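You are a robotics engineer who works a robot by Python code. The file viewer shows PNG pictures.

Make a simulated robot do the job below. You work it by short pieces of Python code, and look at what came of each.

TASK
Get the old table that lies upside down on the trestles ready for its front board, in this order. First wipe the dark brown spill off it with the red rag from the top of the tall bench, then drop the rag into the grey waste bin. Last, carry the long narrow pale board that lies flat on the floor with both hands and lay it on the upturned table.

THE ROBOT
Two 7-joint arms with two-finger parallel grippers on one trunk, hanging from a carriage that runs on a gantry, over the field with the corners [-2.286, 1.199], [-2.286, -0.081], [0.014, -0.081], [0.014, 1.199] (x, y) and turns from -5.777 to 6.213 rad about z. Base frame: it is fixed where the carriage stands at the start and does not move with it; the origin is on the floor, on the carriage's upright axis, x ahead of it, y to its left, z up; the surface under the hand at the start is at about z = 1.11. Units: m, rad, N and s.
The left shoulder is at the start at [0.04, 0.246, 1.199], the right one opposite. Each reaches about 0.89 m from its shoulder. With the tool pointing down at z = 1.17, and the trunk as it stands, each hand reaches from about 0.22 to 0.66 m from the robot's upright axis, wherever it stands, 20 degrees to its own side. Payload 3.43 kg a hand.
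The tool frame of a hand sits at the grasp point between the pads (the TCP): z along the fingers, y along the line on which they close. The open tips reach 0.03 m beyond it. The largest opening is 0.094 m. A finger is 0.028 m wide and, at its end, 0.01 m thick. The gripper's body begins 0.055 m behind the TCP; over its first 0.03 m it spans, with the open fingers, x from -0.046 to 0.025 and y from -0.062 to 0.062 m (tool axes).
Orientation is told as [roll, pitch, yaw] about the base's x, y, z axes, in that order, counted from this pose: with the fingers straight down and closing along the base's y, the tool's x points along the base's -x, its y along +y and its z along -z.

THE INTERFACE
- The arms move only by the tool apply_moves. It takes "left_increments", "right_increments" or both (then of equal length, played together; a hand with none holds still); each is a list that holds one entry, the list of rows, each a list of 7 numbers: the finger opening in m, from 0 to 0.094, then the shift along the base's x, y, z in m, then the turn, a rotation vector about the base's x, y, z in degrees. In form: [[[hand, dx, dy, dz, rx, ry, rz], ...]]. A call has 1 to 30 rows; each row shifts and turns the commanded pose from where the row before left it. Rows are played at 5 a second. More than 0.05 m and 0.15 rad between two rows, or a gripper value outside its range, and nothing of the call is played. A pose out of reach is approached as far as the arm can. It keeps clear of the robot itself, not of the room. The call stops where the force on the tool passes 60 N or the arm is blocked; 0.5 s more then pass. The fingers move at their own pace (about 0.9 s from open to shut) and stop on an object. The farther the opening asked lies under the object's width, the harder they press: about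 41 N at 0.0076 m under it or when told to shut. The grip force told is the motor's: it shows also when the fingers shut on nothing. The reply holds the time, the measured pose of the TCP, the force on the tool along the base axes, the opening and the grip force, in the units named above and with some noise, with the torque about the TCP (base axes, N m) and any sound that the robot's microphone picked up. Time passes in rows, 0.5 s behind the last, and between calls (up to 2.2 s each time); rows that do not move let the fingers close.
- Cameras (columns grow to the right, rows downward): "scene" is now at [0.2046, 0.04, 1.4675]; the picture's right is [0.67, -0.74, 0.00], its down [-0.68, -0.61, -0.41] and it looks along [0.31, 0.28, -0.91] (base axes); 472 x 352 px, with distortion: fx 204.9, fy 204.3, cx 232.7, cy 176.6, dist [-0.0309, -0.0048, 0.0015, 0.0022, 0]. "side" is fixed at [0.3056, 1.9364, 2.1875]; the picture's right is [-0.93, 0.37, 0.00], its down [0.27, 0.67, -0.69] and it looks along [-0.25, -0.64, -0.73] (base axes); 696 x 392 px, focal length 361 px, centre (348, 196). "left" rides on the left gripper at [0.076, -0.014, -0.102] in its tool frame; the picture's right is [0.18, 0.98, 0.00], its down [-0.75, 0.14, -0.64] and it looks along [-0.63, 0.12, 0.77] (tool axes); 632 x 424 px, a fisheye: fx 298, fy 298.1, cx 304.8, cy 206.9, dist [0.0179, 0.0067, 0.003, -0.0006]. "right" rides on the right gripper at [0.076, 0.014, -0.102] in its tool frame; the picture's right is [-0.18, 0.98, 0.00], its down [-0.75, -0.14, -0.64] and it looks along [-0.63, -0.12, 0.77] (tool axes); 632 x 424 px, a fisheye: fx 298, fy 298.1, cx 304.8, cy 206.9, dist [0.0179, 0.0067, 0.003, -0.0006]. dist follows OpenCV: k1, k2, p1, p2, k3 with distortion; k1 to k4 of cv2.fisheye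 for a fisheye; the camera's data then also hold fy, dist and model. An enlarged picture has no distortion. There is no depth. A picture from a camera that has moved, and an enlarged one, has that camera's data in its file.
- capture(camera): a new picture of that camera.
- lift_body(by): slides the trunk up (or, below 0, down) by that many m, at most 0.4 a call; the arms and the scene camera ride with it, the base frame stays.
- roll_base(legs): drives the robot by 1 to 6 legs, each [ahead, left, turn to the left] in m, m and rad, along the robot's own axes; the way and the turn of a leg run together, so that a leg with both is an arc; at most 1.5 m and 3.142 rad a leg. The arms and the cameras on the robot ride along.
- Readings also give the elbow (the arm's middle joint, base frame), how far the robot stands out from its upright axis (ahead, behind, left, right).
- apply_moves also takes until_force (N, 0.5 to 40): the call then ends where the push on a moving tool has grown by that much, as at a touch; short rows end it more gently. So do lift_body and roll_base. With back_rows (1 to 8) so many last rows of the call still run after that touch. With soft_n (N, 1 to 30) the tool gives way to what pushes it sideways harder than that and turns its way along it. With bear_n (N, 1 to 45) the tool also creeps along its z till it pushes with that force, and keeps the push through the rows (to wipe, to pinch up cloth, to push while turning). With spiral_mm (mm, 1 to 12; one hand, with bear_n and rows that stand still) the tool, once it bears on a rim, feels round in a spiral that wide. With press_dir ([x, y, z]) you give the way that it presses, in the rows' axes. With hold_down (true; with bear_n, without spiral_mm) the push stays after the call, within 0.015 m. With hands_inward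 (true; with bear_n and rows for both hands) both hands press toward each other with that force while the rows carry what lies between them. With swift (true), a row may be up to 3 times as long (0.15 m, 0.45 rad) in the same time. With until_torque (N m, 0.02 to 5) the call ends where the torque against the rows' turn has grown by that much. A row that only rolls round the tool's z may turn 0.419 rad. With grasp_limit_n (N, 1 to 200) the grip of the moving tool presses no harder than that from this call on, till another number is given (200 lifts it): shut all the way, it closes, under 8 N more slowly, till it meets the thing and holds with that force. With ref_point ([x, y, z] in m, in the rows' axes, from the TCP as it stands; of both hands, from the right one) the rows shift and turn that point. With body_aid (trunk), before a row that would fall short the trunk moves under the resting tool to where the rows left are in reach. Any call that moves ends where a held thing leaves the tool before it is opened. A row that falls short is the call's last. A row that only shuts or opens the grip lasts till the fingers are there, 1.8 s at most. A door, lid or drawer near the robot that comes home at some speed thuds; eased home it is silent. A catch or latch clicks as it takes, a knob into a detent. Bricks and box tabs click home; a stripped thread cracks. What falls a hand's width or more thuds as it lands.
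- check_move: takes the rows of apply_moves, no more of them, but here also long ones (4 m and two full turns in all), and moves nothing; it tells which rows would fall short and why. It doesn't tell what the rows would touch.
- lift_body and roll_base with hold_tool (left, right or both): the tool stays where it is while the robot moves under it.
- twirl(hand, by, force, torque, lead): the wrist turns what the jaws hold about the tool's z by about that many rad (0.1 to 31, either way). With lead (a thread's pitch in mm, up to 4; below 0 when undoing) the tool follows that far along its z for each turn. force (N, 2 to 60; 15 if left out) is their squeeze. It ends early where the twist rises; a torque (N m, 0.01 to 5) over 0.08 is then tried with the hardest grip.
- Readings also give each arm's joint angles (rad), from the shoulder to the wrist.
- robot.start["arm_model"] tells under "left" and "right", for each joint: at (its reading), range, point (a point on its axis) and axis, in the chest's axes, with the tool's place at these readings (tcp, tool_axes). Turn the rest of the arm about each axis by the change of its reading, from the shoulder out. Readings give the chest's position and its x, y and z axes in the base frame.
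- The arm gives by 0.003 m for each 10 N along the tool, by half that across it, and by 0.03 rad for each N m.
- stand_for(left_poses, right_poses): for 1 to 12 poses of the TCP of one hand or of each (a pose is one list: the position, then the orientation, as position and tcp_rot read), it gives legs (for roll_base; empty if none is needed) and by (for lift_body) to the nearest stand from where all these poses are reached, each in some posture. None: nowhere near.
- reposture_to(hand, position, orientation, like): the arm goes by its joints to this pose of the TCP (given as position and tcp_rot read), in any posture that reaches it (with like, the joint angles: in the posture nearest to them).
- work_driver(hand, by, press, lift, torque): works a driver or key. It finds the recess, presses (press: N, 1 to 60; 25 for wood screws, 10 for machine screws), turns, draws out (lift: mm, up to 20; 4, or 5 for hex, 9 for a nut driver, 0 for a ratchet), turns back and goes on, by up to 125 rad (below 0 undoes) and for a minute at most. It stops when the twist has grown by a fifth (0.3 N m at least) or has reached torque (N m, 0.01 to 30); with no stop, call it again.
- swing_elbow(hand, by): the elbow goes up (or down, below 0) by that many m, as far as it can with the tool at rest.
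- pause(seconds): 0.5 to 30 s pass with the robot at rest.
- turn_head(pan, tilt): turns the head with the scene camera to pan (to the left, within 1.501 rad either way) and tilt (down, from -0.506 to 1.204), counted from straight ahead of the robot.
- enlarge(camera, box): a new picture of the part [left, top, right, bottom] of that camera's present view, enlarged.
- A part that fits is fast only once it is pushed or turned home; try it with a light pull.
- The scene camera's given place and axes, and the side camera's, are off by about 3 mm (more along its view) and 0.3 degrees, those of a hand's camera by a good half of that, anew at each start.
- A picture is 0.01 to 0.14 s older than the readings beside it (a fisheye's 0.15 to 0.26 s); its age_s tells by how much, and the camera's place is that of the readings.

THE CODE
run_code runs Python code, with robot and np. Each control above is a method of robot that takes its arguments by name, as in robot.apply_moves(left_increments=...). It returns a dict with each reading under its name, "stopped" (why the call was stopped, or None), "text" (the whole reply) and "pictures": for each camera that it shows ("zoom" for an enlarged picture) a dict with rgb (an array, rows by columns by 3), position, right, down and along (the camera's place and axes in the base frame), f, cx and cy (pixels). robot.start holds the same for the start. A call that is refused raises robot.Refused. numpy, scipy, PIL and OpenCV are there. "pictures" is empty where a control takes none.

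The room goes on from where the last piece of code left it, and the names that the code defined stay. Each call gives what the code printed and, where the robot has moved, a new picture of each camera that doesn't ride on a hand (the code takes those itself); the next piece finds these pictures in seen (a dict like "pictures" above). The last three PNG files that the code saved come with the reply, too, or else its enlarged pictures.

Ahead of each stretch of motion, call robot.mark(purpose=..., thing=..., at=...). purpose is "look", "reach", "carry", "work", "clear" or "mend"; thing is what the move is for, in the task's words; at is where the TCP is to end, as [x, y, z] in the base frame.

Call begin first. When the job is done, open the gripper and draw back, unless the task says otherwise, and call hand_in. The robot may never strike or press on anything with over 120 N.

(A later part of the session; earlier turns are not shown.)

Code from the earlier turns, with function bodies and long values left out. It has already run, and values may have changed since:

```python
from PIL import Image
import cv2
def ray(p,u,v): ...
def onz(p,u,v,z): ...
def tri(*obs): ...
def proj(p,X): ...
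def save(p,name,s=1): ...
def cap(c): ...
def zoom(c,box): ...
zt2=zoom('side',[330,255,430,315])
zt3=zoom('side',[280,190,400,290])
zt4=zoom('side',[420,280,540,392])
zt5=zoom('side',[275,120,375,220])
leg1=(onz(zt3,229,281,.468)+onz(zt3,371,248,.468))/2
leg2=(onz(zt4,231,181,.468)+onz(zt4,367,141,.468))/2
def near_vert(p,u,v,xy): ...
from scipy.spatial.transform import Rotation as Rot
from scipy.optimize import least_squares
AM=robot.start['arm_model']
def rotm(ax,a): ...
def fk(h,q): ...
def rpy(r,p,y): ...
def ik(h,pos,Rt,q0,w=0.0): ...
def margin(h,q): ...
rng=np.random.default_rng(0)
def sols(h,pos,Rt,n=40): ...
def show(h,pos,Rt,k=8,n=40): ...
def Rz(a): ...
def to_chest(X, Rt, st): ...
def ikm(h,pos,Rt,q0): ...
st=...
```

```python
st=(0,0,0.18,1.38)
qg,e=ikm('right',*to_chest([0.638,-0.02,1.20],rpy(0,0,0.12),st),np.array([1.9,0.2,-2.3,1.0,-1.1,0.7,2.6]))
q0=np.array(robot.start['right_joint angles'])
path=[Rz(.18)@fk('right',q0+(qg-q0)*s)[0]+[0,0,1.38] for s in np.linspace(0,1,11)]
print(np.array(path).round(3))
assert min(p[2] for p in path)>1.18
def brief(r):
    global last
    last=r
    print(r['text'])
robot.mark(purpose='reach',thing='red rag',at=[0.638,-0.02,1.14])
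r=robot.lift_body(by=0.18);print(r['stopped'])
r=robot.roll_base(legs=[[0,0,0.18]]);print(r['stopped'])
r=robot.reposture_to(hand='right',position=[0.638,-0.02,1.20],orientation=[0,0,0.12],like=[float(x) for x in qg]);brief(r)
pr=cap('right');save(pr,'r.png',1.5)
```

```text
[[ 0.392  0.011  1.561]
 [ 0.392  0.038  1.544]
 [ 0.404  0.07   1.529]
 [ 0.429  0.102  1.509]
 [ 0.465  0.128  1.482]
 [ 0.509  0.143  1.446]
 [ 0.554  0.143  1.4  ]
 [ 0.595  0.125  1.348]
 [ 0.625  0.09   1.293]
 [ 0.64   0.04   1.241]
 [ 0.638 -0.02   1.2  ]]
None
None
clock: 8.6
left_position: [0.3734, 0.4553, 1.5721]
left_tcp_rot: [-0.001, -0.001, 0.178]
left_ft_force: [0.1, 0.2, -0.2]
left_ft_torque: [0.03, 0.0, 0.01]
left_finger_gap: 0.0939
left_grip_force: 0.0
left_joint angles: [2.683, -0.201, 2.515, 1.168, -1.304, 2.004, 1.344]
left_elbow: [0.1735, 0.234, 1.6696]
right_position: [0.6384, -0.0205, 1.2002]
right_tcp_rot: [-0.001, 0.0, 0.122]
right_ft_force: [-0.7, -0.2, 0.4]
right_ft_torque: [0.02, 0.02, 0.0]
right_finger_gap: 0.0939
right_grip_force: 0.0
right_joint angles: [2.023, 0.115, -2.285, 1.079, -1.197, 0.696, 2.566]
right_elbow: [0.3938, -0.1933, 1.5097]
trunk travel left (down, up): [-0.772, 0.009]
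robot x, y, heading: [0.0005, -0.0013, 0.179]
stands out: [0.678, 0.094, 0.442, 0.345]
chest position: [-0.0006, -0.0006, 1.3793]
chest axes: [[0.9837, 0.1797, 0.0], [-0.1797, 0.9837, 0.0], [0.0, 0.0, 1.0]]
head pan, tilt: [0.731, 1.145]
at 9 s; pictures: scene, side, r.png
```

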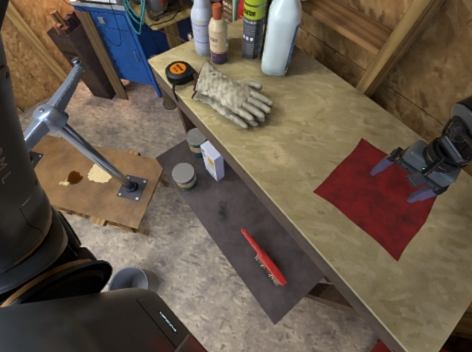

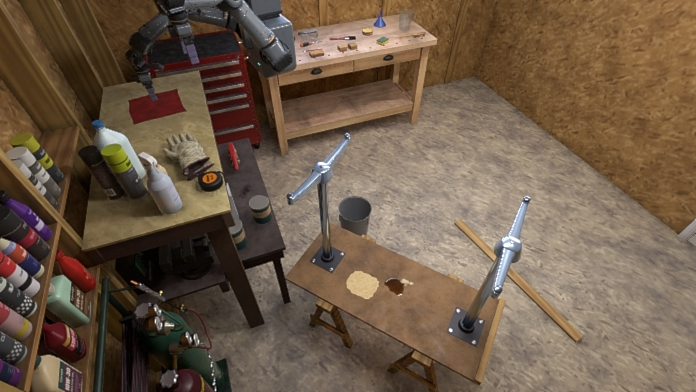

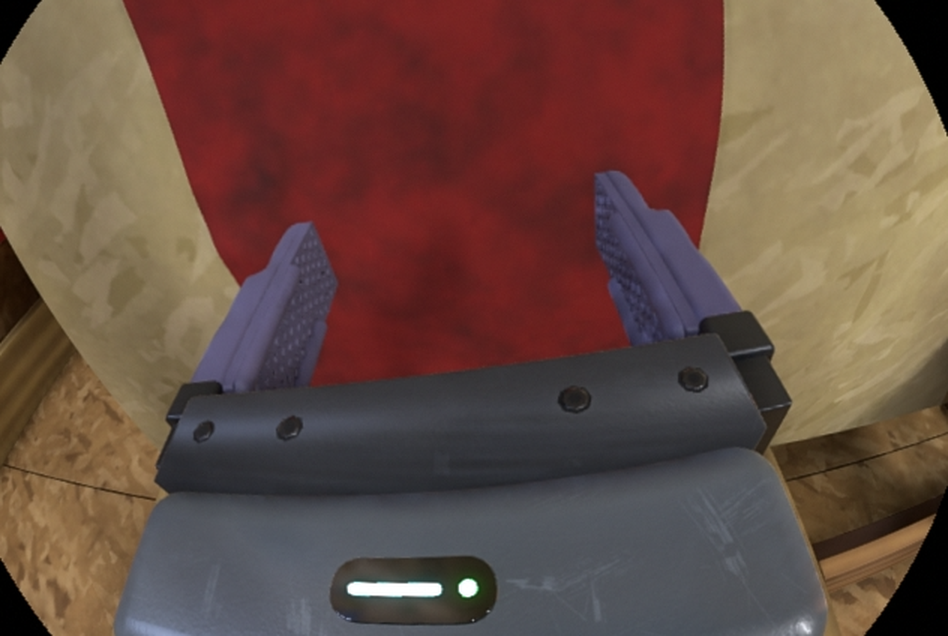

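```python
S1=seen['scene']
s_tab=zoom('scene',[30,130,170,240]); s_bin=zoom('scene',[90,250,180,315]); s_leg=zoom('scene',[0,50,140,190])
r=robot.apply_moves(right_increments=[[[0.085,0,0,-0.02,0,0,0],[0.085,0,0,-0.02,0,0,0],[0.085,0,0,-0.01,0,0,0]]+[[0.085,0,0,-0.002,0,0,0]]*10],until_force=4);brief(r)
```

```text
clock: 12.5
left_position: [0.3734, 0.4553, 1.5721]
left_tcp_rot: [-0.001, -0.001, 0.178]
left_ft_force: [0.0, 0.3, 0.2]
left_ft_torque: [0.02, -0.02, -0.01]
left_finger_gap: 0.0939
left_grip_force: 0.1
left_joint angles: [2.683, -0.202, 2.513, 1.166, -1.297, 2.005, 1.349]
left_elbow: [0.1707, 0.2319, 1.6664]
right_position: [0.6384, -0.02, 1.1412]
right_tcp_rot: [-0.001, 0.0, 0.122]
right_ft_force: [0.6, -0.5, 0.5]
right_ft_torque: [0.05, 0.0, 0.04]
right_finger_gap: 0.085
right_grip_force: 0.1
right_joint angles: [1.897, 0.143, -2.215, 1.065, -1.194, 0.564, 2.559]
right_elbow: [0.4105, -0.1988, 1.4704]
right joints allow a turn about the tool's z of: [0.524, -5.76]
trunk travel left (down, up): [-0.771, 0.01]
robot x, y, heading: [0.0005, -0.0013, 0.179]
stands out: [0.678, 0.094, 0.442, 0.354]
chest position: [0.0002, 0.0007, 1.3781]
chest axes: [[0.9837, 0.1797, 0.0], [-0.1797, 0.9837, 0.0], [0.0, 0.0, 1.0]]
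head pan, tilt: [0.731, 1.145]
stopped in row 10 (right hand): the force on the tool changed by as much as was asked; the commanded pose now lies on the row's line, as far along as the tool got
at 12 s; pictures: scene, side, 022_zoom.png, 023_zoom.png, 024_zoom.png
```

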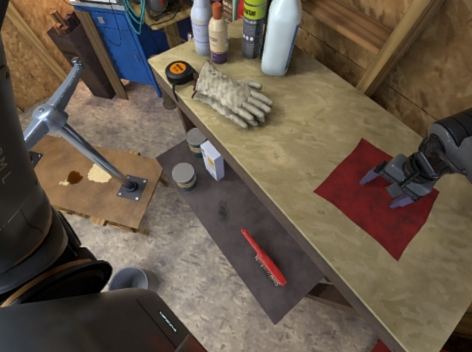

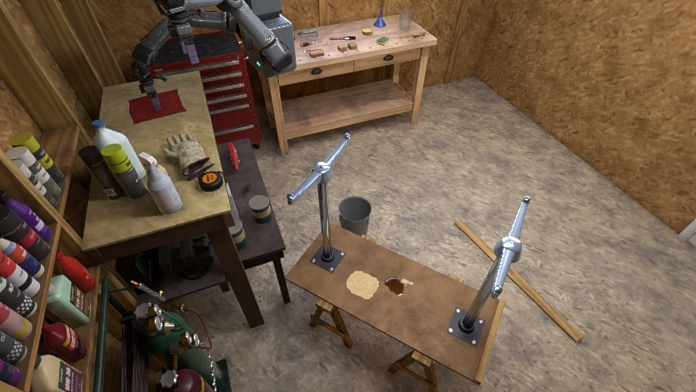

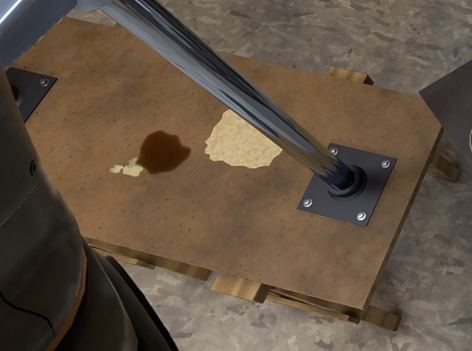

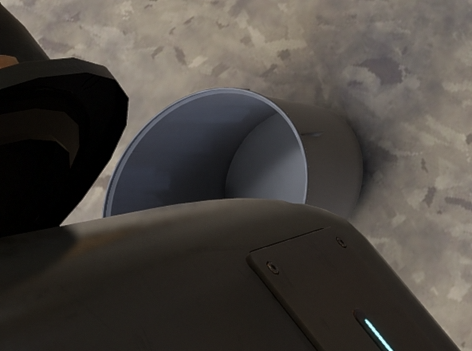

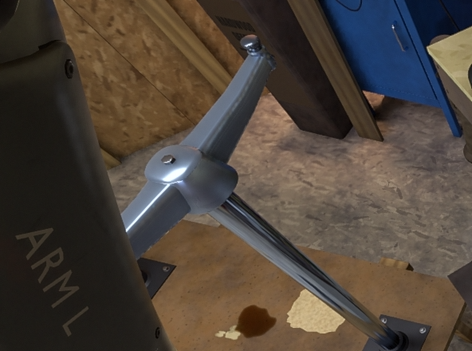

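```python
Z=[0]*6
r=robot.apply_moves(right_increments=[[[0.085]+Z]*2+[[0.0]+Z]*7],bear_n=5);brief(r)
pr=cap('right');save(pr,'r.png',1.5)
save(zoom('scene',[300,120,460,270]),'z.png',1.5)
```

```text
clock: 19.9
left_position: [0.3735, 0.4553, 1.5722]
left_tcp_rot: [-0.001, -0.001, 0.178]
left_ft_force: [-0.4, 0.0, 0.0]
left_mean force: [-0.04, -0.05, -0.01]
left_ft_torque: [-0.03, -0.02, -0.01]
left_finger_gap: 0.0939
left_grip_force: 0.0
left_joint angles: [2.683, -0.202, 2.513, 1.166, -1.297, 2.005, 1.349]
left_elbow: [0.1707, 0.2319, 1.6664]
right_position: [0.6389, -0.0202, 1.1412]
right_tcp_rot: [0.001, 0.0, 0.12]
right_ft_force: [-0.4, -0.6, 4.2]
right_mean force: [-0.05, -0.65, 4.9]
right_ft_torque: [0.0, 0.0, -0.01]
right_finger_gap: 0.006
right_grip_force: 40.6
right_joint angles: [1.894, 0.145, -2.206, 1.059, -1.201, 0.56, 2.552]
right_elbow: [0.4106, -0.2003, 1.4666]
right joints allow a turn about the tool's z of: [0.524, -5.76]
trunk travel left (down, up): [-0.771, 0.01]
robot x, y, heading: [0.0005, -0.0013, 0.179]
stands out: [0.679, 0.094, 0.442, 0.355]
chest position: [0.0004, 0.0007, 1.3782]
chest axes: [[0.9837, 0.1797, 0.0002], [-0.1797, 0.9837, -0.0001], [-0.0002, 0.0001, 1.0]]
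head pan, tilt: [0.731, 1.145]
at 21 s; pictures: scene, side, r.png, z.png
```

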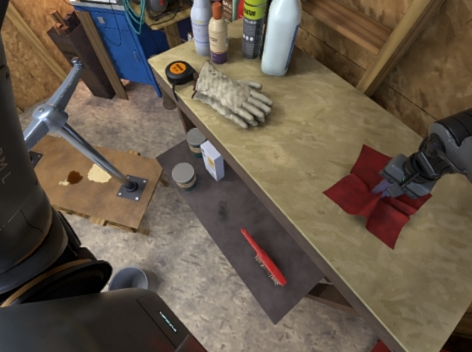

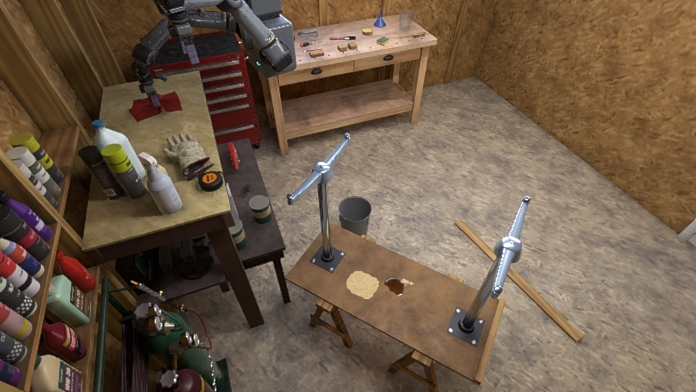

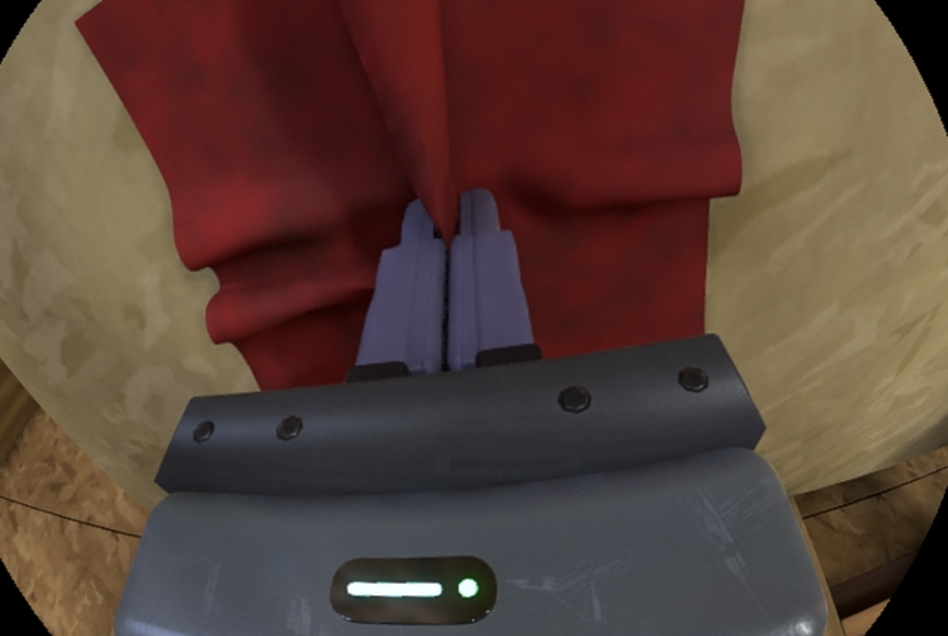

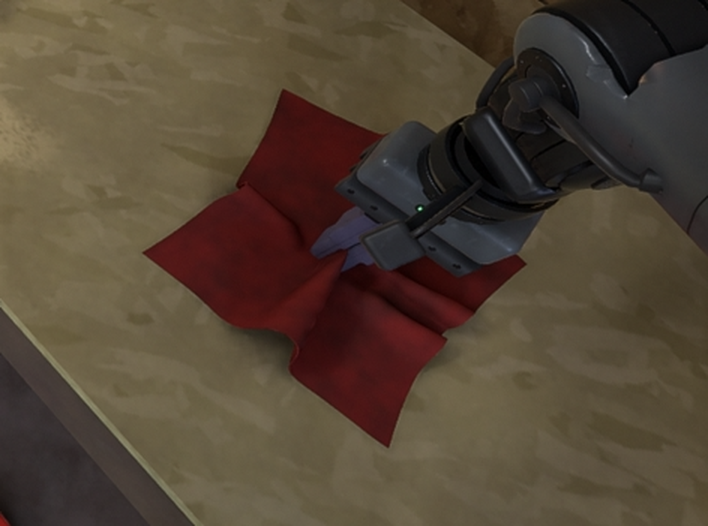

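```python
def bez(P,n,ease=True):
    P=[np.array(p,float) for p in P];out=[]
    for i in range(n+1):
        s=i/n
        if ease: s=0.5*s+0.5*(3*s*s-2*s**3)
        Q=P
        while len(Q)>1: Q=[a+(b-a)*s for a,b in zip(Q[:-1],Q[1:])]
        out.append(Q[0])
    return np.array(out)
def rows_of(path,g,rot=(0,0,0)):
    d=np.diff(path,axis=0);n=len(d)
    return [[float(g)]+[float(x) for x in v]+[float(x)/n for x in rot] for v in d]
p=np.array(last['right_position'])
rows=rows_of(bez([p,p+[-0.02,0,0.15],[0.49,-0.03,1.44]],12),0)
c=robot.check_move(right_increments=[rows]);print(c['text'])
if 'short' not in c['text']:
    robot.mark(purpose='carry',thing='red rag',at=[0.49,-0.03,1.44])
    r=robot.apply_moves(right_increments=[rows]);brief(r)
    save(cap('right'),'r.png',1.2)
    zr=zoom('side',[100,0,300,140]);save(zr,'z.png')
```

```text
every row is in reach
clock: 25.6
left_position: [0.3734, 0.4554, 1.5721]
left_tcp_rot: [-0.001, -0.001, 0.178]
left_ft_force: [-0.1, -0.4, -0.2]
left_ft_torque: [-0.01, 0.0, -0.01]
left_finger_gap: 0.0939
left_grip_force: 0.1
left_joint angles: [2.683, -0.202, 2.512, 1.166, -1.295, 2.005, 1.351]
left_elbow: [0.1707, 0.2319, 1.6664]
right_position: [0.4877, -0.0315, 1.4382]
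right_tcp_rot: [0.001, 0.002, 0.12]
right_ft_force: [-0.3, 0.4, -0.3]
right_ft_torque: [0.04, 0.0, 0.0]
right_finger_gap: 0.006
right_grip_force: 40.4
right_joint angles: [2.669, 0.18, -2.281, 1.501, -1.323, 1.091, 2.684]
right_elbow: [0.2583, -0.2426, 1.6716]
right joints allow a turn about the tool's z of: [0.349, -5.934]
trunk travel left (down, up): [-0.771, 0.01]
robot x, y, heading: [0.0005, -0.0013, 0.179]
stands out: [0.527, 0.094, 0.442, 0.362]
chest position: [0.0002, 0.0007, 1.378]
chest axes: [[0.9837, 0.1797, 0.0], [-0.1797, 0.9837, 0.0], [0.0, 0.0, 1.0]]
head pan, tilt: [0.731, 1.145]
at 26 s; pictures: scene, side, r.png, z.png
```

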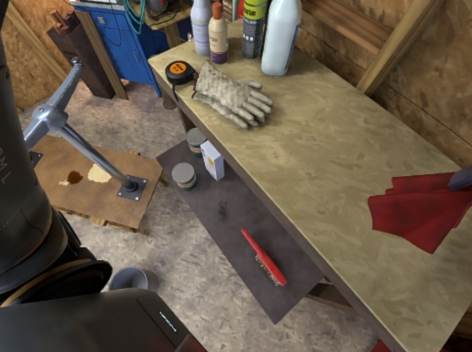

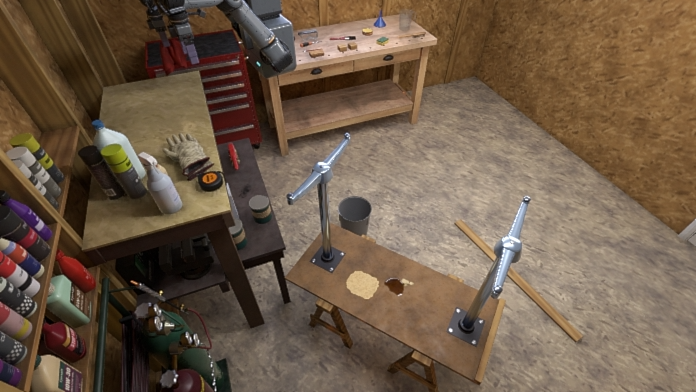

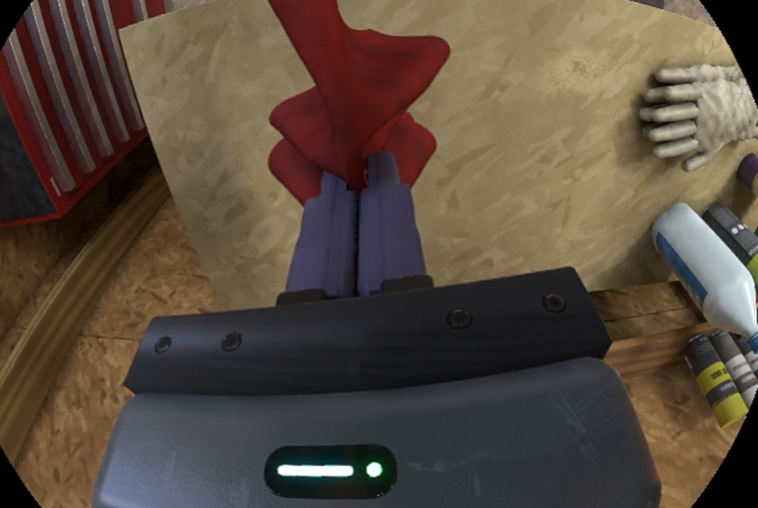

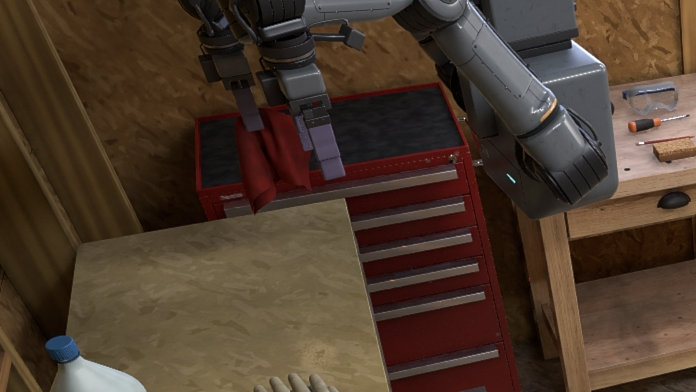

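```python
S2=seen['scene']
print('rag low',tri((S2,374,229),(zr,308,191)),tri((S2,368,197),(zr,254,213)),tri((S2,374,229),(zr,254,213)))
print('trunk low',near_vert(zr,537,218,[0.06,0.16]))
print('hub1',tri((s_leg,168,158),(zt5,333,181)),'foot',tri((s_leg,251,39),(zt5,209,293)))
for a,b in [((397,159),(229,281)),((297,208),(371,248)),((363,309),(311,129))]: print(tri((s_tab,*a),(zt3,*b)))
# bin rim fit
pa=[(341,75),(473,75),(408,25),(402,124),(360,40),(455,42),(358,110),(452,110)]
pb=[(104,210),(122,157),(160,113),(225,88),(270,101),(298,135),(308,180)]
def res(x):
    return [np.linalg.norm(onz(p,*q,x[2])[:2]-x[:2])-x[3] for p,Q in((zt3,pa),(s_bin,pb)) for q in Q]
s=least_squares(res,[-.35,.4,.3,.11]);print('bin',s.x,np.abs(s.fun).max());BIN=s.x
```

```text
rag low (array([ 0.4357, -0.0291,  1.279 ]), [0.003, 0.003]) (array([0.5195, 0.0058, 1.2568]), [0.0239, 0.0239]) (array([ 0.5153, -0.0576,  1.2191]), [0.0377, 0.0377])
trunk low [0.0549 0.1607 1.2459]
hub1 (array([-0.0131,  0.8226,  1.1588]), [0.0014, 0.0014]) foot (array([0.1617, 0.9575, 1.1798]), [0.0005, 0.0005])
(array([0.0888, 0.8092, 0.4658]), [0.0023, 0.0023])
(array([-0.1196,  0.8335,  0.4698]), [0.0023, 0.0023])
(array([-0.1141,  0.5795,  0.4538]), [0.001, 0.001])
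bin [-0.3673  0.3771  0.2706  0.1182] 0.007777849041510812
at 26 s; pictures: none, as the robot has not moved
```

```python
C=(leg1+leg2)/2;C[2]=0
U=leg2-leg1;U[2]=0;U/=np.linalg.norm(U);N=np.array([U[1],-U[0],0]);TH=np.arctan2(N[1],N[0]);EZ=np.array([0,0,1.])
def T(n,u,z=0): return C+n*N+u*U+z*EZ
def Ti(X): X=np.array(X)-C;return np.array([X@N,X@U,X[2]])
def leg(a,b):
    d=b[2]-a[2];v=Rz(a[2]+d/2).T@np.array([b[0]-a[0],b[1]-a[1],0])/np.sinc(d/2/np.pi)
    return [float(v[0]),float(v[1]),float(d)]
a=last['robot x, y, heading'];w=[*T(-0.78,-0.40)[:2],0.45];b=[*T(-0.50,0.17)[:2],TH]
print(C,U,TH,w,b)
robot.mark(purpose='carry',thing='red rag',at=[-0.315,1.16,1.44])
r=robot.roll_base(legs=[leg(a,w),leg(w,b)]);print(r['stopped'])
r=robot.turn_head(pan=-0.45,tilt=1.2);brief(r)
```

```text
[-0.2618  1.1341  0.    ] [-0.6229  0.7823  0.    ] 0.6724512292010191 [np.float64(-0.6227929107273776), np.float64(0.33526735785462297), 0.45] [np.float64(-0.7588058175717333), np.float64(0.9555902489135847), np.float64(0.6724512292010191)]
None
clock: 35.3
left_position: [-0.6504, 1.5278, 1.5714]
left_tcp_rot: [0.002, 0.0, 0.676]
left_ft_force: [-0.8, -0.1, 0.0]
left_ft_torque: [-0.01, 0.02, -0.02]
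left_finger_gap: 0.0939
left_grip_force: 0.0
left_joint angles: [2.683, -0.202, 2.513, 1.166, -1.295, 2.005, 1.349]
left_elbow: [-0.7201, 1.236, 1.6671]
right_position: [-0.317, 1.1549, 1.4385]
right_tcp_rot: [0.001, 0.001, 0.611]
right_ft_force: [-0.6, 0.8, 0.1]
right_ft_torque: [0.02, 0.0, -0.02]
right_finger_gap: 0.0057
right_grip_force: 41.0
right_joint angles: [2.667, 0.178, -2.281, 1.497, -1.323, 1.091, 2.683]
right_elbow: [-0.4193, 0.8622, 1.6699]
trunk travel left (down, up): [-0.771, 0.01]
robot x, y, heading: [-0.7649, 0.9459, 0.679]
stands out: [0.528, 0.094, 0.442, 0.361]
chest position: [-0.7645, 0.951, 1.3781]
chest axes: [[0.7806, 0.6251, 0.0], [-0.6251, 0.7806, 0.0], [0.0, 0.0, 1.0]]
head pan, tilt: [-0.45, 1.199]
at 35 s; pictures: scene, side
```

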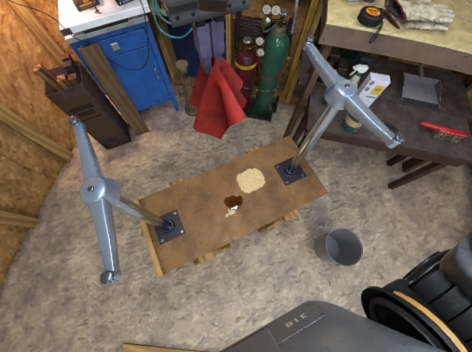

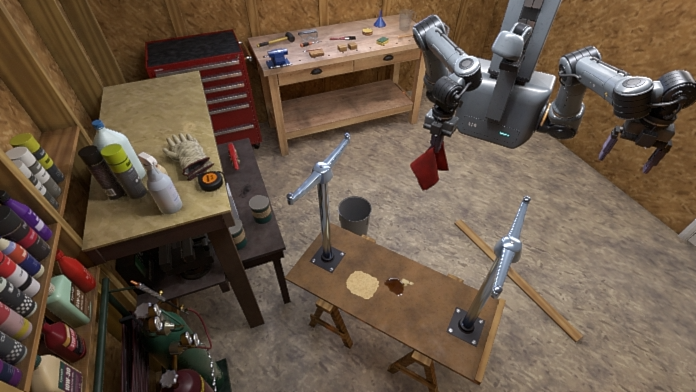

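```python
S3=seen['scene']
a1=zoom('scene',[200,160,280,225]);save(a1,'a1.png',2)
a2=zoom('scene',[110,190,230,285]);save(a2,'a2.png',2)
a3=zoom('scene',[255,130,395,275]);save(a3,'a3.png',2)
```

```text
at 37 s; pictures: a1.png, a2.png, a3.png
```

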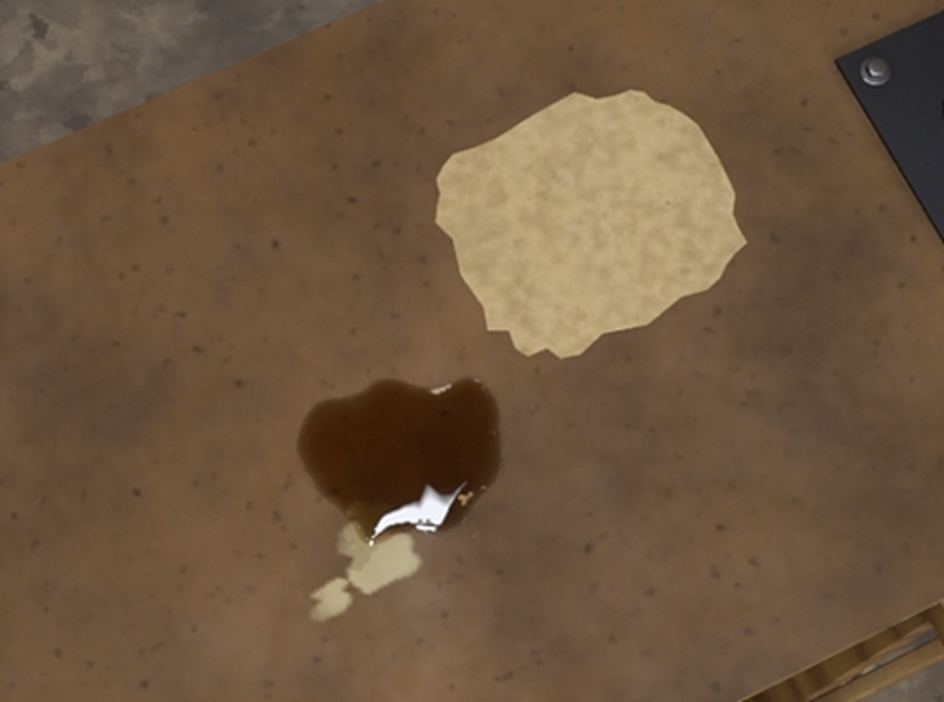

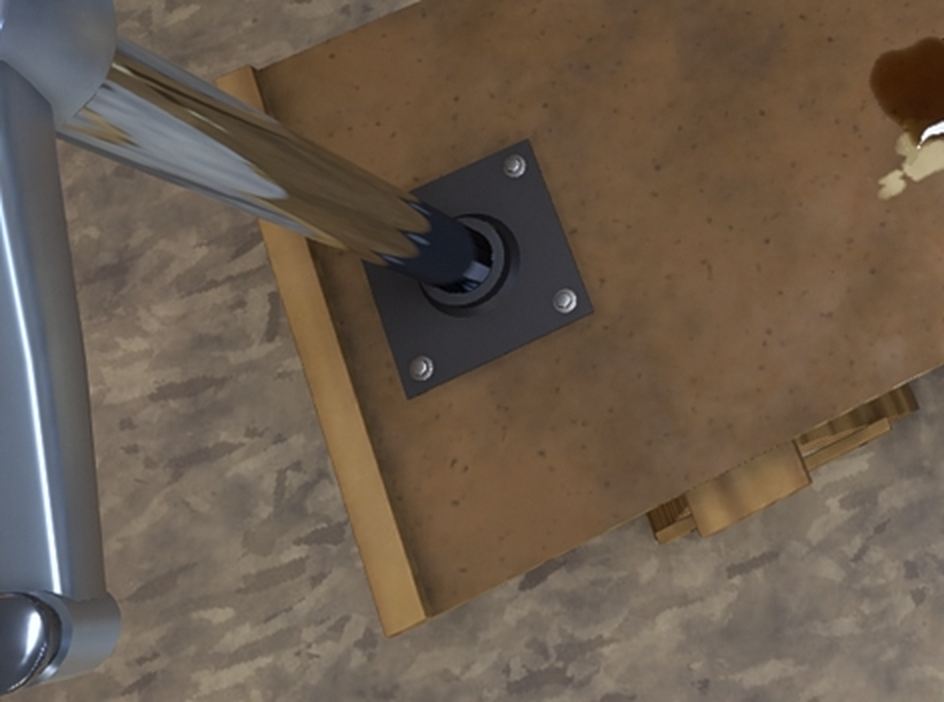

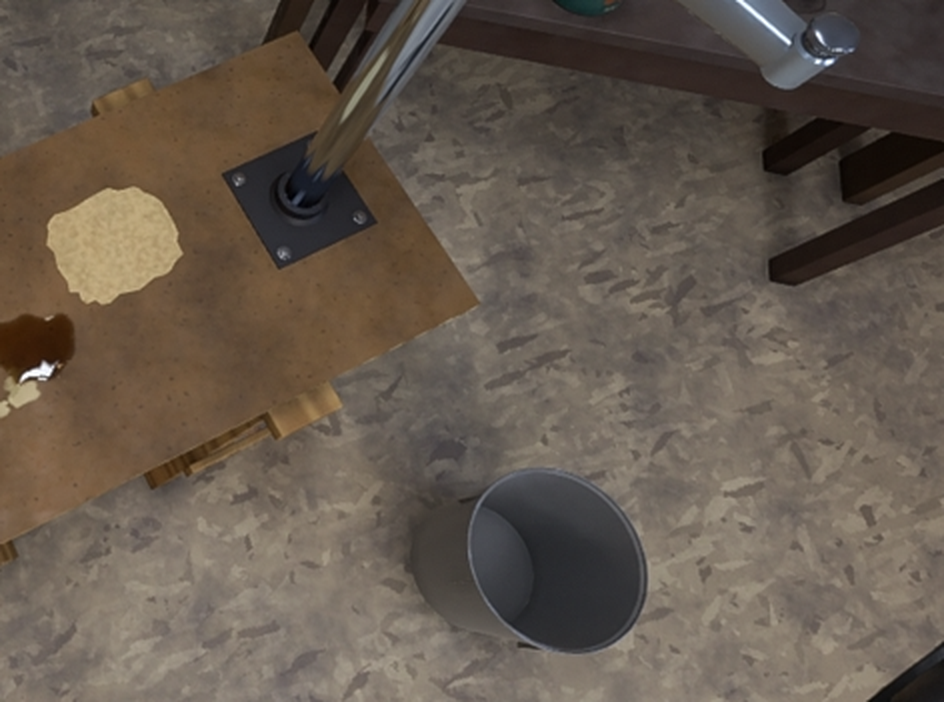

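```python
def tt(*o):
    X,e=tri(*o);return Ti(X).round(4),e
print('patch',tt((a1,746/2,242/2),(zt2,186,104)),tt((a1,488/2,330/2),(zt2,343,201)))
print('blot',tt((a1,331/2,599/2),(zt2,553,185)))
print('corner',tt((a3,479/2,301/2),(zt3,311,129)),tt((a3,298/2,31/2),(zt3,132,344)))
print('plate1',tt((a3,223/2,174/2),(zt3,318,325)),tt((a3,279/2,269/2),(zt3,371,248)))
print('plate2',tt((a2,527/2,139/2),(zt4,231,181)),tt((a2,593/2,312/2),(zt4,265,93)),tt((a2,408/2,399/2),(zt4,367,141)))
print('rail',tt((a2,426/2,619/2),(zt4,419,65)),tt((a2,388/2,636/2),(zt4,438,73)),tt((a2,251/2,65/2),(zt4,332,349)),tt((a2,216/2,79/2),(zt4,353,360)))
pc=[(469,545),(490,485),(535,467),(600,487),(648,580),(625,638),(575,654),(510,628)]
def res(x):
    return [np.linalg.norm(onz(p,*q,x[2])[:2]-x[:2])-x[3] for p,Q in((zt3,pa),(s_bin,pb),(a3,np.array(pc)/2)) for q in Q]
s=least_squares(res,BIN);print('bin',s.x,np.abs(s.fun).max());BIN=s.x
def projN(p,X):
    d=X-p['position'];c=np.stack([d@p['right'],d@p['down'],d@p['along']],-1).reshape(-1,1,3)
    K=np.array([[p['f'],0,p['cx']],[0,p.get('fy',p['f']),p['cy']],[0,0,1.]])
    if p.get('model')=='fisheye': return cv2.fisheye.projectPoints(c,np.zeros(3),np.zeros(3),K,np.array(p['dist'],float))[0].reshape(X.shape[:-1]+(2,))
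    D=np.array(p['dist'],float) if p.get('dist') is not None else np.zeros(5)
    return cv2.projectPoints(c,np.zeros(3),np.zeros(3),K,D)[0].reshape(X.shape[:-1]+(2,))
def top(p,z=0.458,half=0.225,px=600):
    g=np.linspace(half,-half,px);nn,uu=np.meshgrid(g,g,indexing='ij')
    X=C+nn[...,None]*N+uu[...,None]*U+z*EZ;m=projN(p,X).astype(np.float32)
    im=cv2.remap(p['rgb'],m[...,0],m[...,1],cv2.INTER_CUBIC)
    for v in np.arange(-0.2,0.21,0.05):
        k=int((half-v)/2/half*px)
        cv2.line(im,(k,0),(k,10),(255,255,255),1);cv2.line(im,(0,k),(10,k),(255,255,255),1)
        cv2.putText(im,'u%.2f'%v,(k-20,22),0,0.35,(255,255,255));cv2.putText(im,'n%.2f'%v,(12,k+4),0,0.35,(255,255,255))
        for v2 in np.arange(-0.2,0.21,0.05): cv2.circle(im,(k,int((half-v2)/2/half*px)),1,(0,255,255),-1)
    return im
Image.fromarray(np.hstack([top(a1),top(zt2)])).save('top.png')
```

```text
patch (array([-0.0021, -0.2214,  0.4637]), [0.0024, 0.0024]) (array([ 0.0143, -0.0656,  0.4653]), [0.0028, 0.0028])
blot (array([-0.0841,  0.0773,  0.4665]), [0.003, 0.003])
corner (array([-0.2221, -0.5218,  0.4685]), [0.003, 0.003]) (array([ 0.2235, -0.5339,  0.4602]), [0.0011, 0.0011])
plate1 (array([ 0.0728, -0.3233,  0.4667]), [0.0019, 0.0019]) (array([-0.0751, -0.3228,  0.4664]), [0.0031, 0.0031])
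plate2 (array([0.0759, 0.3277, 0.4697]), [0.0023, 0.0023]) (array([-0.0736,  0.3275,  0.4697]), [0.0029, 0.0029]) (array([-0.0734,  0.4752,  0.4733]), [0.003, 0.003])
rail (array([-0.2228,  0.5088,  0.4806]), [0.0028, 0.0028]) (array([-0.2217,  0.5355,  0.4838]), [0.0028, 0.0028]) (array([0.2256, 0.5077, 0.4837]), [0.0012, 0.0012]) (array([0.2257, 0.5348, 0.4857]), [0.0022, 0.0022])
bin [-0.3684  0.3772  0.269   0.1189] 0.007152222408436618
at 37 s; pictures: top.png
```

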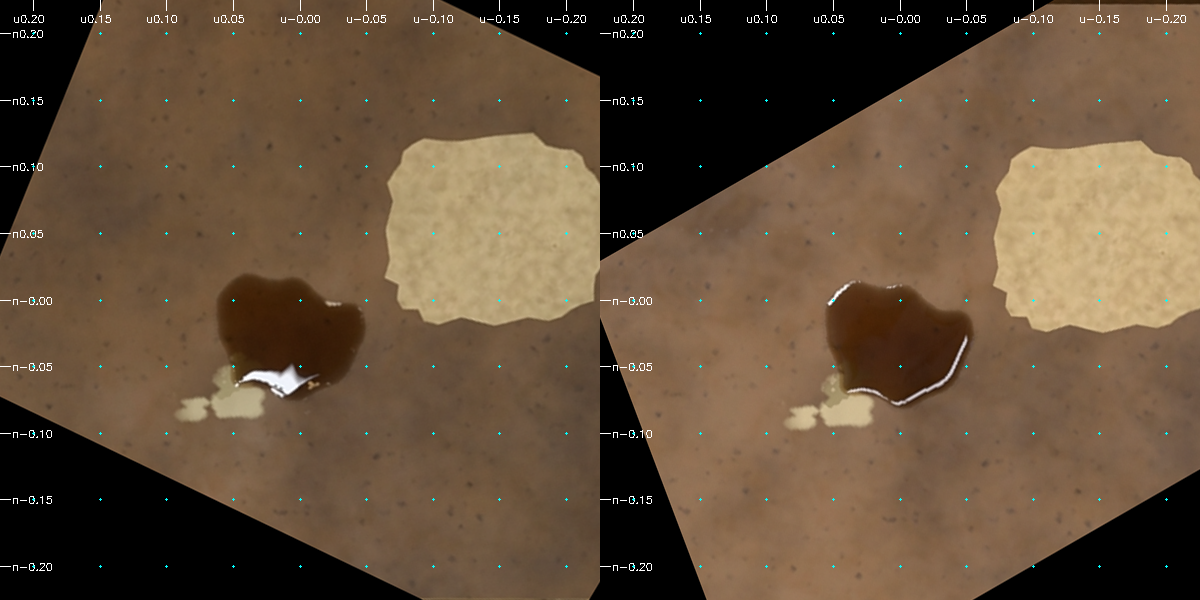

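```python
tgt=T(-0.03,0.02,0.72)
robot.mark(purpose='carry',thing='red rag',at=[float(x) for x in T(-0.03,0.02,0.495)])
r=robot.lift_body(by=-0.27);print(r['stopped'],r['right_position'])
p=np.array(r['right_position'])
rows=rows_of(bez([p,tgt],13),0,(0,0,np.degrees(TH-r['right_tcp_rot'][2])))
c=robot.check_move(right_increments=[rows+[[0,0,0,-0.23,0,0,0]]]);print(c['text'])
if 'short' not in c['text'] and not r['stopped']:
    r=robot.apply_moves(right_increments=[rows]);brief(r)
    print(Ti(r['right_elbow']))
    pr=cap('right');save(pr,'r.png',1.5)
    save(zoom('side',[330,200,470,320]),'z.png')
```

```text
None [-0.3179, 1.156, 1.1703]
every row is in reach
clock: 44.5
left_position: [-0.6495, 1.5277, 1.3029]
left_tcp_rot: [-0.002, -0.001, 0.675]
left_ft_force: [0.1, 0.6, 0.5]
left_ft_torque: [-0.01, -0.01, -0.04]
left_finger_gap: 0.0939
left_grip_force: 0.3
left_joint angles: [2.684, -0.201, 2.513, 1.166, -1.295, 2.005, 1.351]
left_elbow: [-0.7205, 1.233, 1.3983]
right_position: [-0.2997, 1.1297, 0.7162]
right_tcp_rot: [-0.002, -0.001, 0.675]
right_ft_force: [0.5, 0.2, -0.6]
right_ft_torque: [0.01, -0.01, -0.02]
right_finger_gap: 0.0057
right_grip_force: 41.0
right_joint angles: [1.653, 0.461, -2.091, 1.696, -1.082, 0.012, 2.793]
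right_elbow: [-0.2515, 0.8832, 1.1184]
right joints allow a turn about the tool's z of: [0.349, -5.934]
trunk travel left (down, up): [-0.501, 0.28]
robot x, y, heading: [-0.7649, 0.9459, 0.679]
stands out: [0.526, 0.094, 0.442, 0.452]
chest position: [-0.7621, 0.9514, 1.1081]
chest axes: [[0.7806, 0.6251, 0.0], [-0.6251, 0.7806, 0.0], [0.0, 0.0, 1.0]]
head pan, tilt: [-0.45, 1.199]
[-0.1482 -0.2026  1.1184]
at 45 s; pictures: scene, side, r.png, z.png
```

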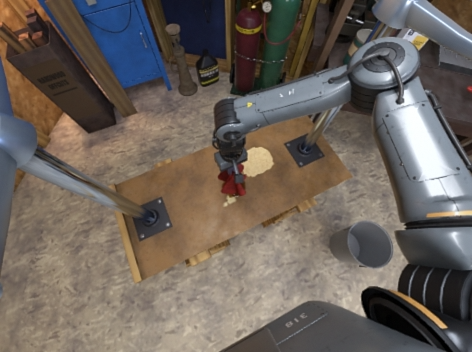

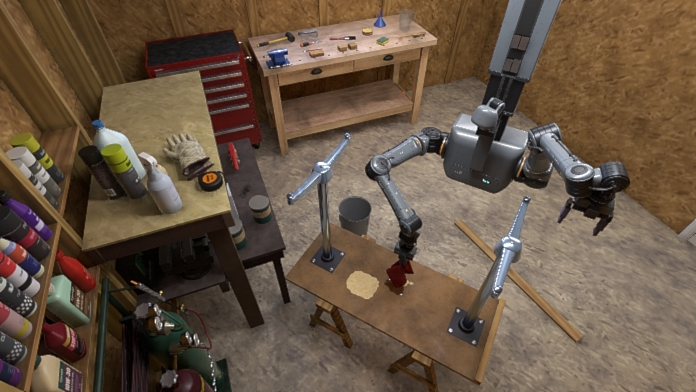

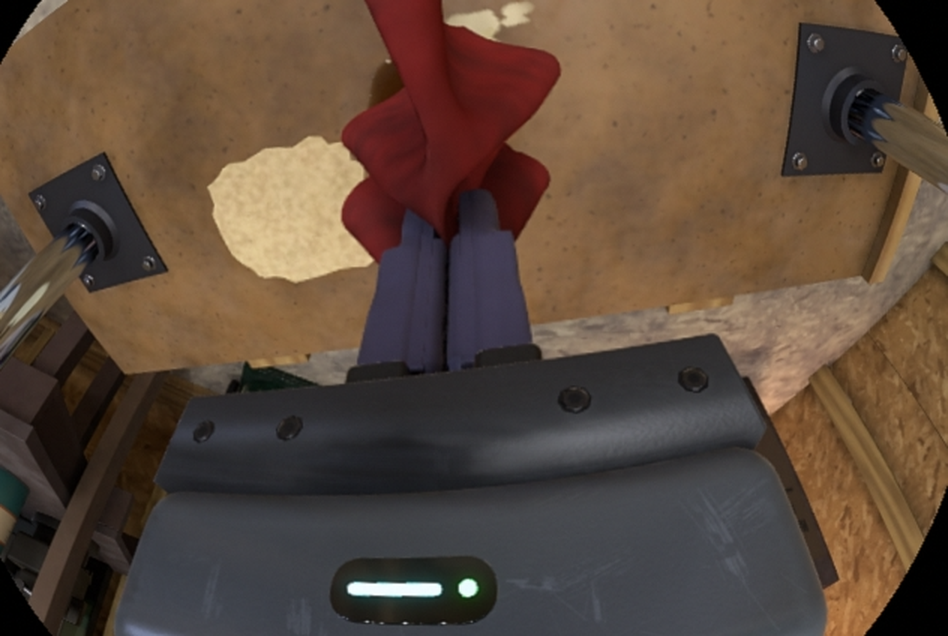

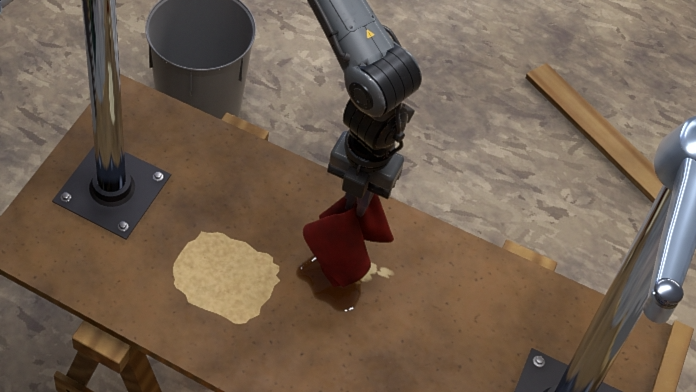

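```python
p=np.array(last['right_position'])
rows=rows_of(bez([p,T(-0.035,0.02,0.535)],8),0)
r=robot.apply_moves(right_increments=[rows]);print(r['stopped'],r['right_position'],r['right_ft_force'])
r=robot.apply_moves(right_increments=[[[0,0,0,-0.005,0,0,0]]*5+[[0,0,0,-0.003,0,0,0]]*10],until_force=4);brief(r)
save(cap('right'),'r.png',1.2)
save(zoom('side',[330,220,470,320]),'z.png')
save(zoom('scene',[170,120,300,240]),'s.png',1.5)
```

```text
None [-0.3003, 1.1274, 0.5356] [0.7, 1.3, -0.9]
clock: 51.4
left_position: [-0.6495, 1.5278, 1.3028]
left_tcp_rot: [-0.001, 0.0, 0.674]
left_ft_force: [0.1, 0.6, 0.4]
left_ft_torque: [0.02, 0.01, 0.01]
left_finger_gap: 0.0939
left_grip_force: 0.0
left_joint angles: [2.684, -0.201, 2.515, 1.166, -1.299, 2.004, 1.349]
left_elbow: [-0.7205, 1.233, 1.3983]
right_position: [-0.2989, 1.1276, 0.5001]
right_tcp_rot: [-0.001, -0.004, 0.67]
right_ft_force: [0.1, 0.7, 1.9]
right_ft_torque: [0.0, 0.0, -0.01]
right_finger_gap: 0.0058
right_grip_force: 41.2
right_joint angles: [1.133, 0.291, -2.037, 1.105, -0.864, -0.134, 2.442]
right_elbow: [-0.3003, 0.913, 0.9542]
right joints allow a turn about the tool's z of: [3.316, -5.76]
trunk travel left (down, up): [-0.501, 0.28]
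robot x, y, heading: [-0.7649, 0.9459, 0.679]
stands out: [0.539, 0.094, 0.442, 0.401]
chest position: [-0.7619, 0.9514, 1.1086]
chest axes: [[0.7806, 0.6251, 0.0002], [-0.6251, 0.7806, -0.0001], [-0.0002, -0.0001, 1.0]]
head pan, tilt: [-0.45, 1.199]
stopped in row 11 (right hand): the force on the tool changed by as much as was asked; the commanded pose now lies on the row's line, as far along as the tool got
at 51 s; pictures: scene, side, r.png, z.png, s.png
```

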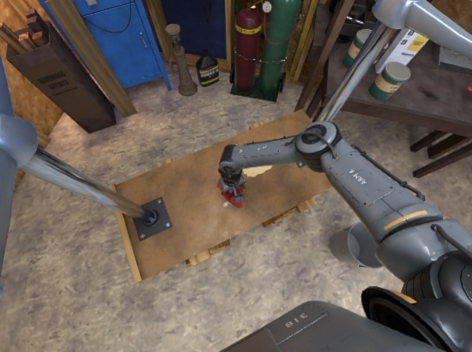

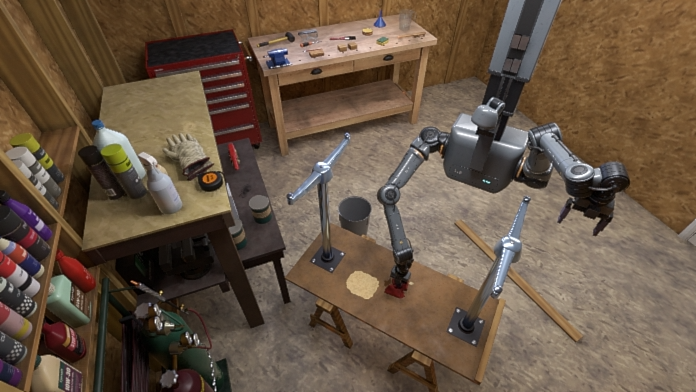

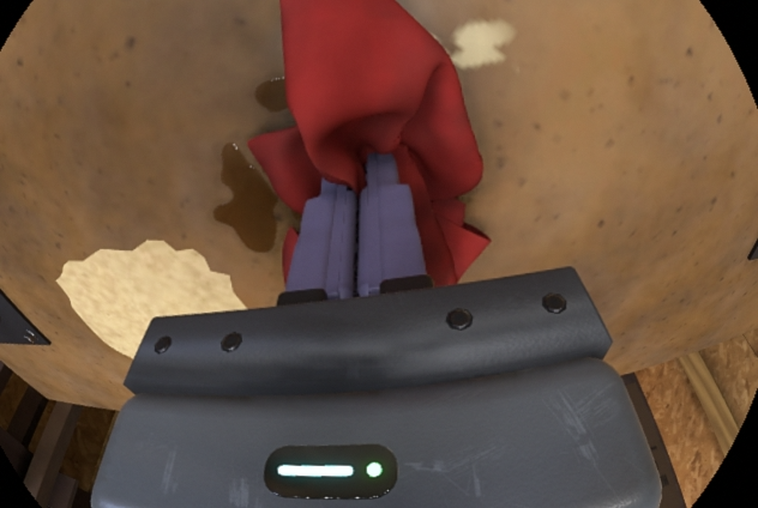

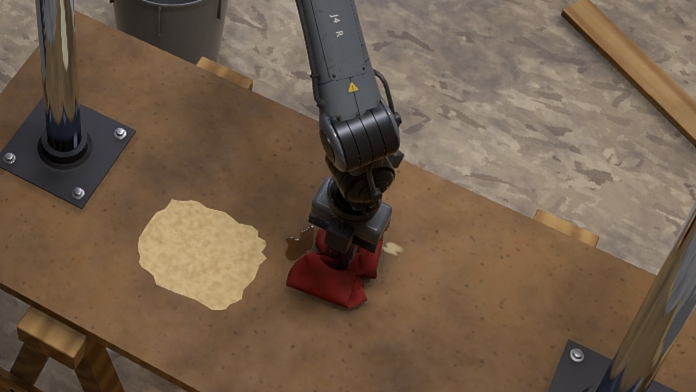

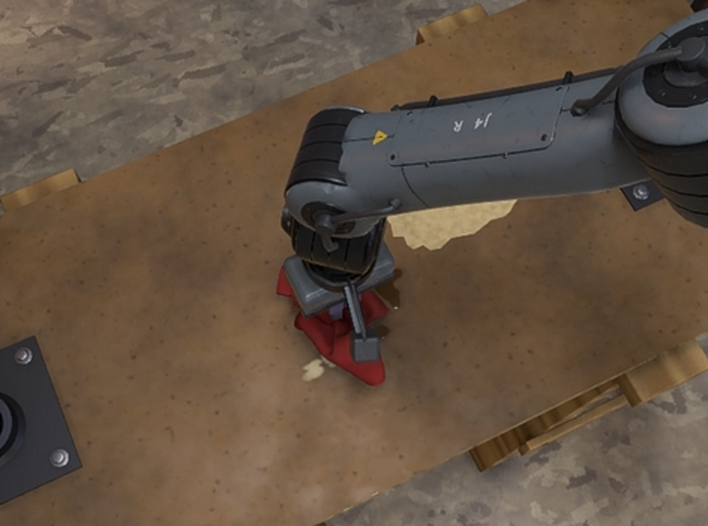

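```python
p=Ti(last['right_position']);print(p)
th=np.linspace(0,2*np.pi*2,600);rad=np.clip(0.35+0.65*th/(2*np.pi*0.9),0,1)
cur=np.stack([-0.033-0.04*rad*np.sin(th),0.003+0.047*rad*np.cos(th)],1);cur[0]=p[:2]
def resample(cur,n):
    s=np.r_[0,np.cumsum(np.linalg.norm(np.diff(cur,axis=0),axis=1))];t=np.linspace(0,s[-1],n+1)
    return np.stack([np.interp(t,s,cur[:,i]) for i in range(cur.shape[1])],1),s[-1]
pts,Ln=resample(cur,30);print(Ln)
rows=rows_of(np.array([T(a,b) for a,b in pts]),0)
robot.mark(purpose='work',thing='dark brown spill',at=[float(x) for x in T(*pts[-1],0.498)])
r=robot.apply_moves(right_increments=[rows],bear_n=5);brief(r)
save(cap('right'),'r.png',1.2)
save(zoom('side',[330,220,470,320]),'z.png')
save(zoom('scene',[170,120,300,240]),'s.png',1.5)
```

```text
[-0.0331  0.0181  0.5001]
0.4709887688387047
clock: 57.9
left_position: [-0.6493, 1.5278, 1.3029]
left_tcp_rot: [-0.001, 0.0, 0.674]
left_ft_force: [0.0, 0.1, -0.1]
left_ft_torque: [0.0, 0.02, -0.02]
left_finger_gap: 0.0939
left_grip_force: 0.1
left_joint angles: [2.684, -0.201, 2.515, 1.166, -1.299, 2.004, 1.349]
left_elbow: [-0.7205, 1.233, 1.3983]
right_position: [-0.3186, 1.1557, 0.4961]
right_tcp_rot: [0.002, -0.003, 0.671]
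right_ft_force: [1.6, 0.0, 4.5]
right_ft_torque: [0.01, -0.03, -0.04]
right_finger_gap: 0.0058
right_grip_force: 41.2
right_joint angles: [1.044, 0.234, -1.874, 1.005, -0.939, -0.216, 2.356]
right_elbow: [-0.322, 0.9274, 0.9278]
right joints allow a turn about the tool's z of: [3.142, -5.76]
trunk travel left (down, up): [-0.501, 0.28]
robot x, y, heading: [-0.7649, 0.9459, 0.679]
stands out: [0.546, 0.094, 0.442, 0.377]
chest position: [-0.7617, 0.9515, 1.1087]
chest axes: [[0.7805, 0.6251, 0.0004], [-0.6251, 0.7805, -0.0001], [-0.0004, -0.0002, 1.0]]
head pan, tilt: [-0.45, 1.199]
at 58 s; pictures: scene, side, r.png, z.png, s.png
```

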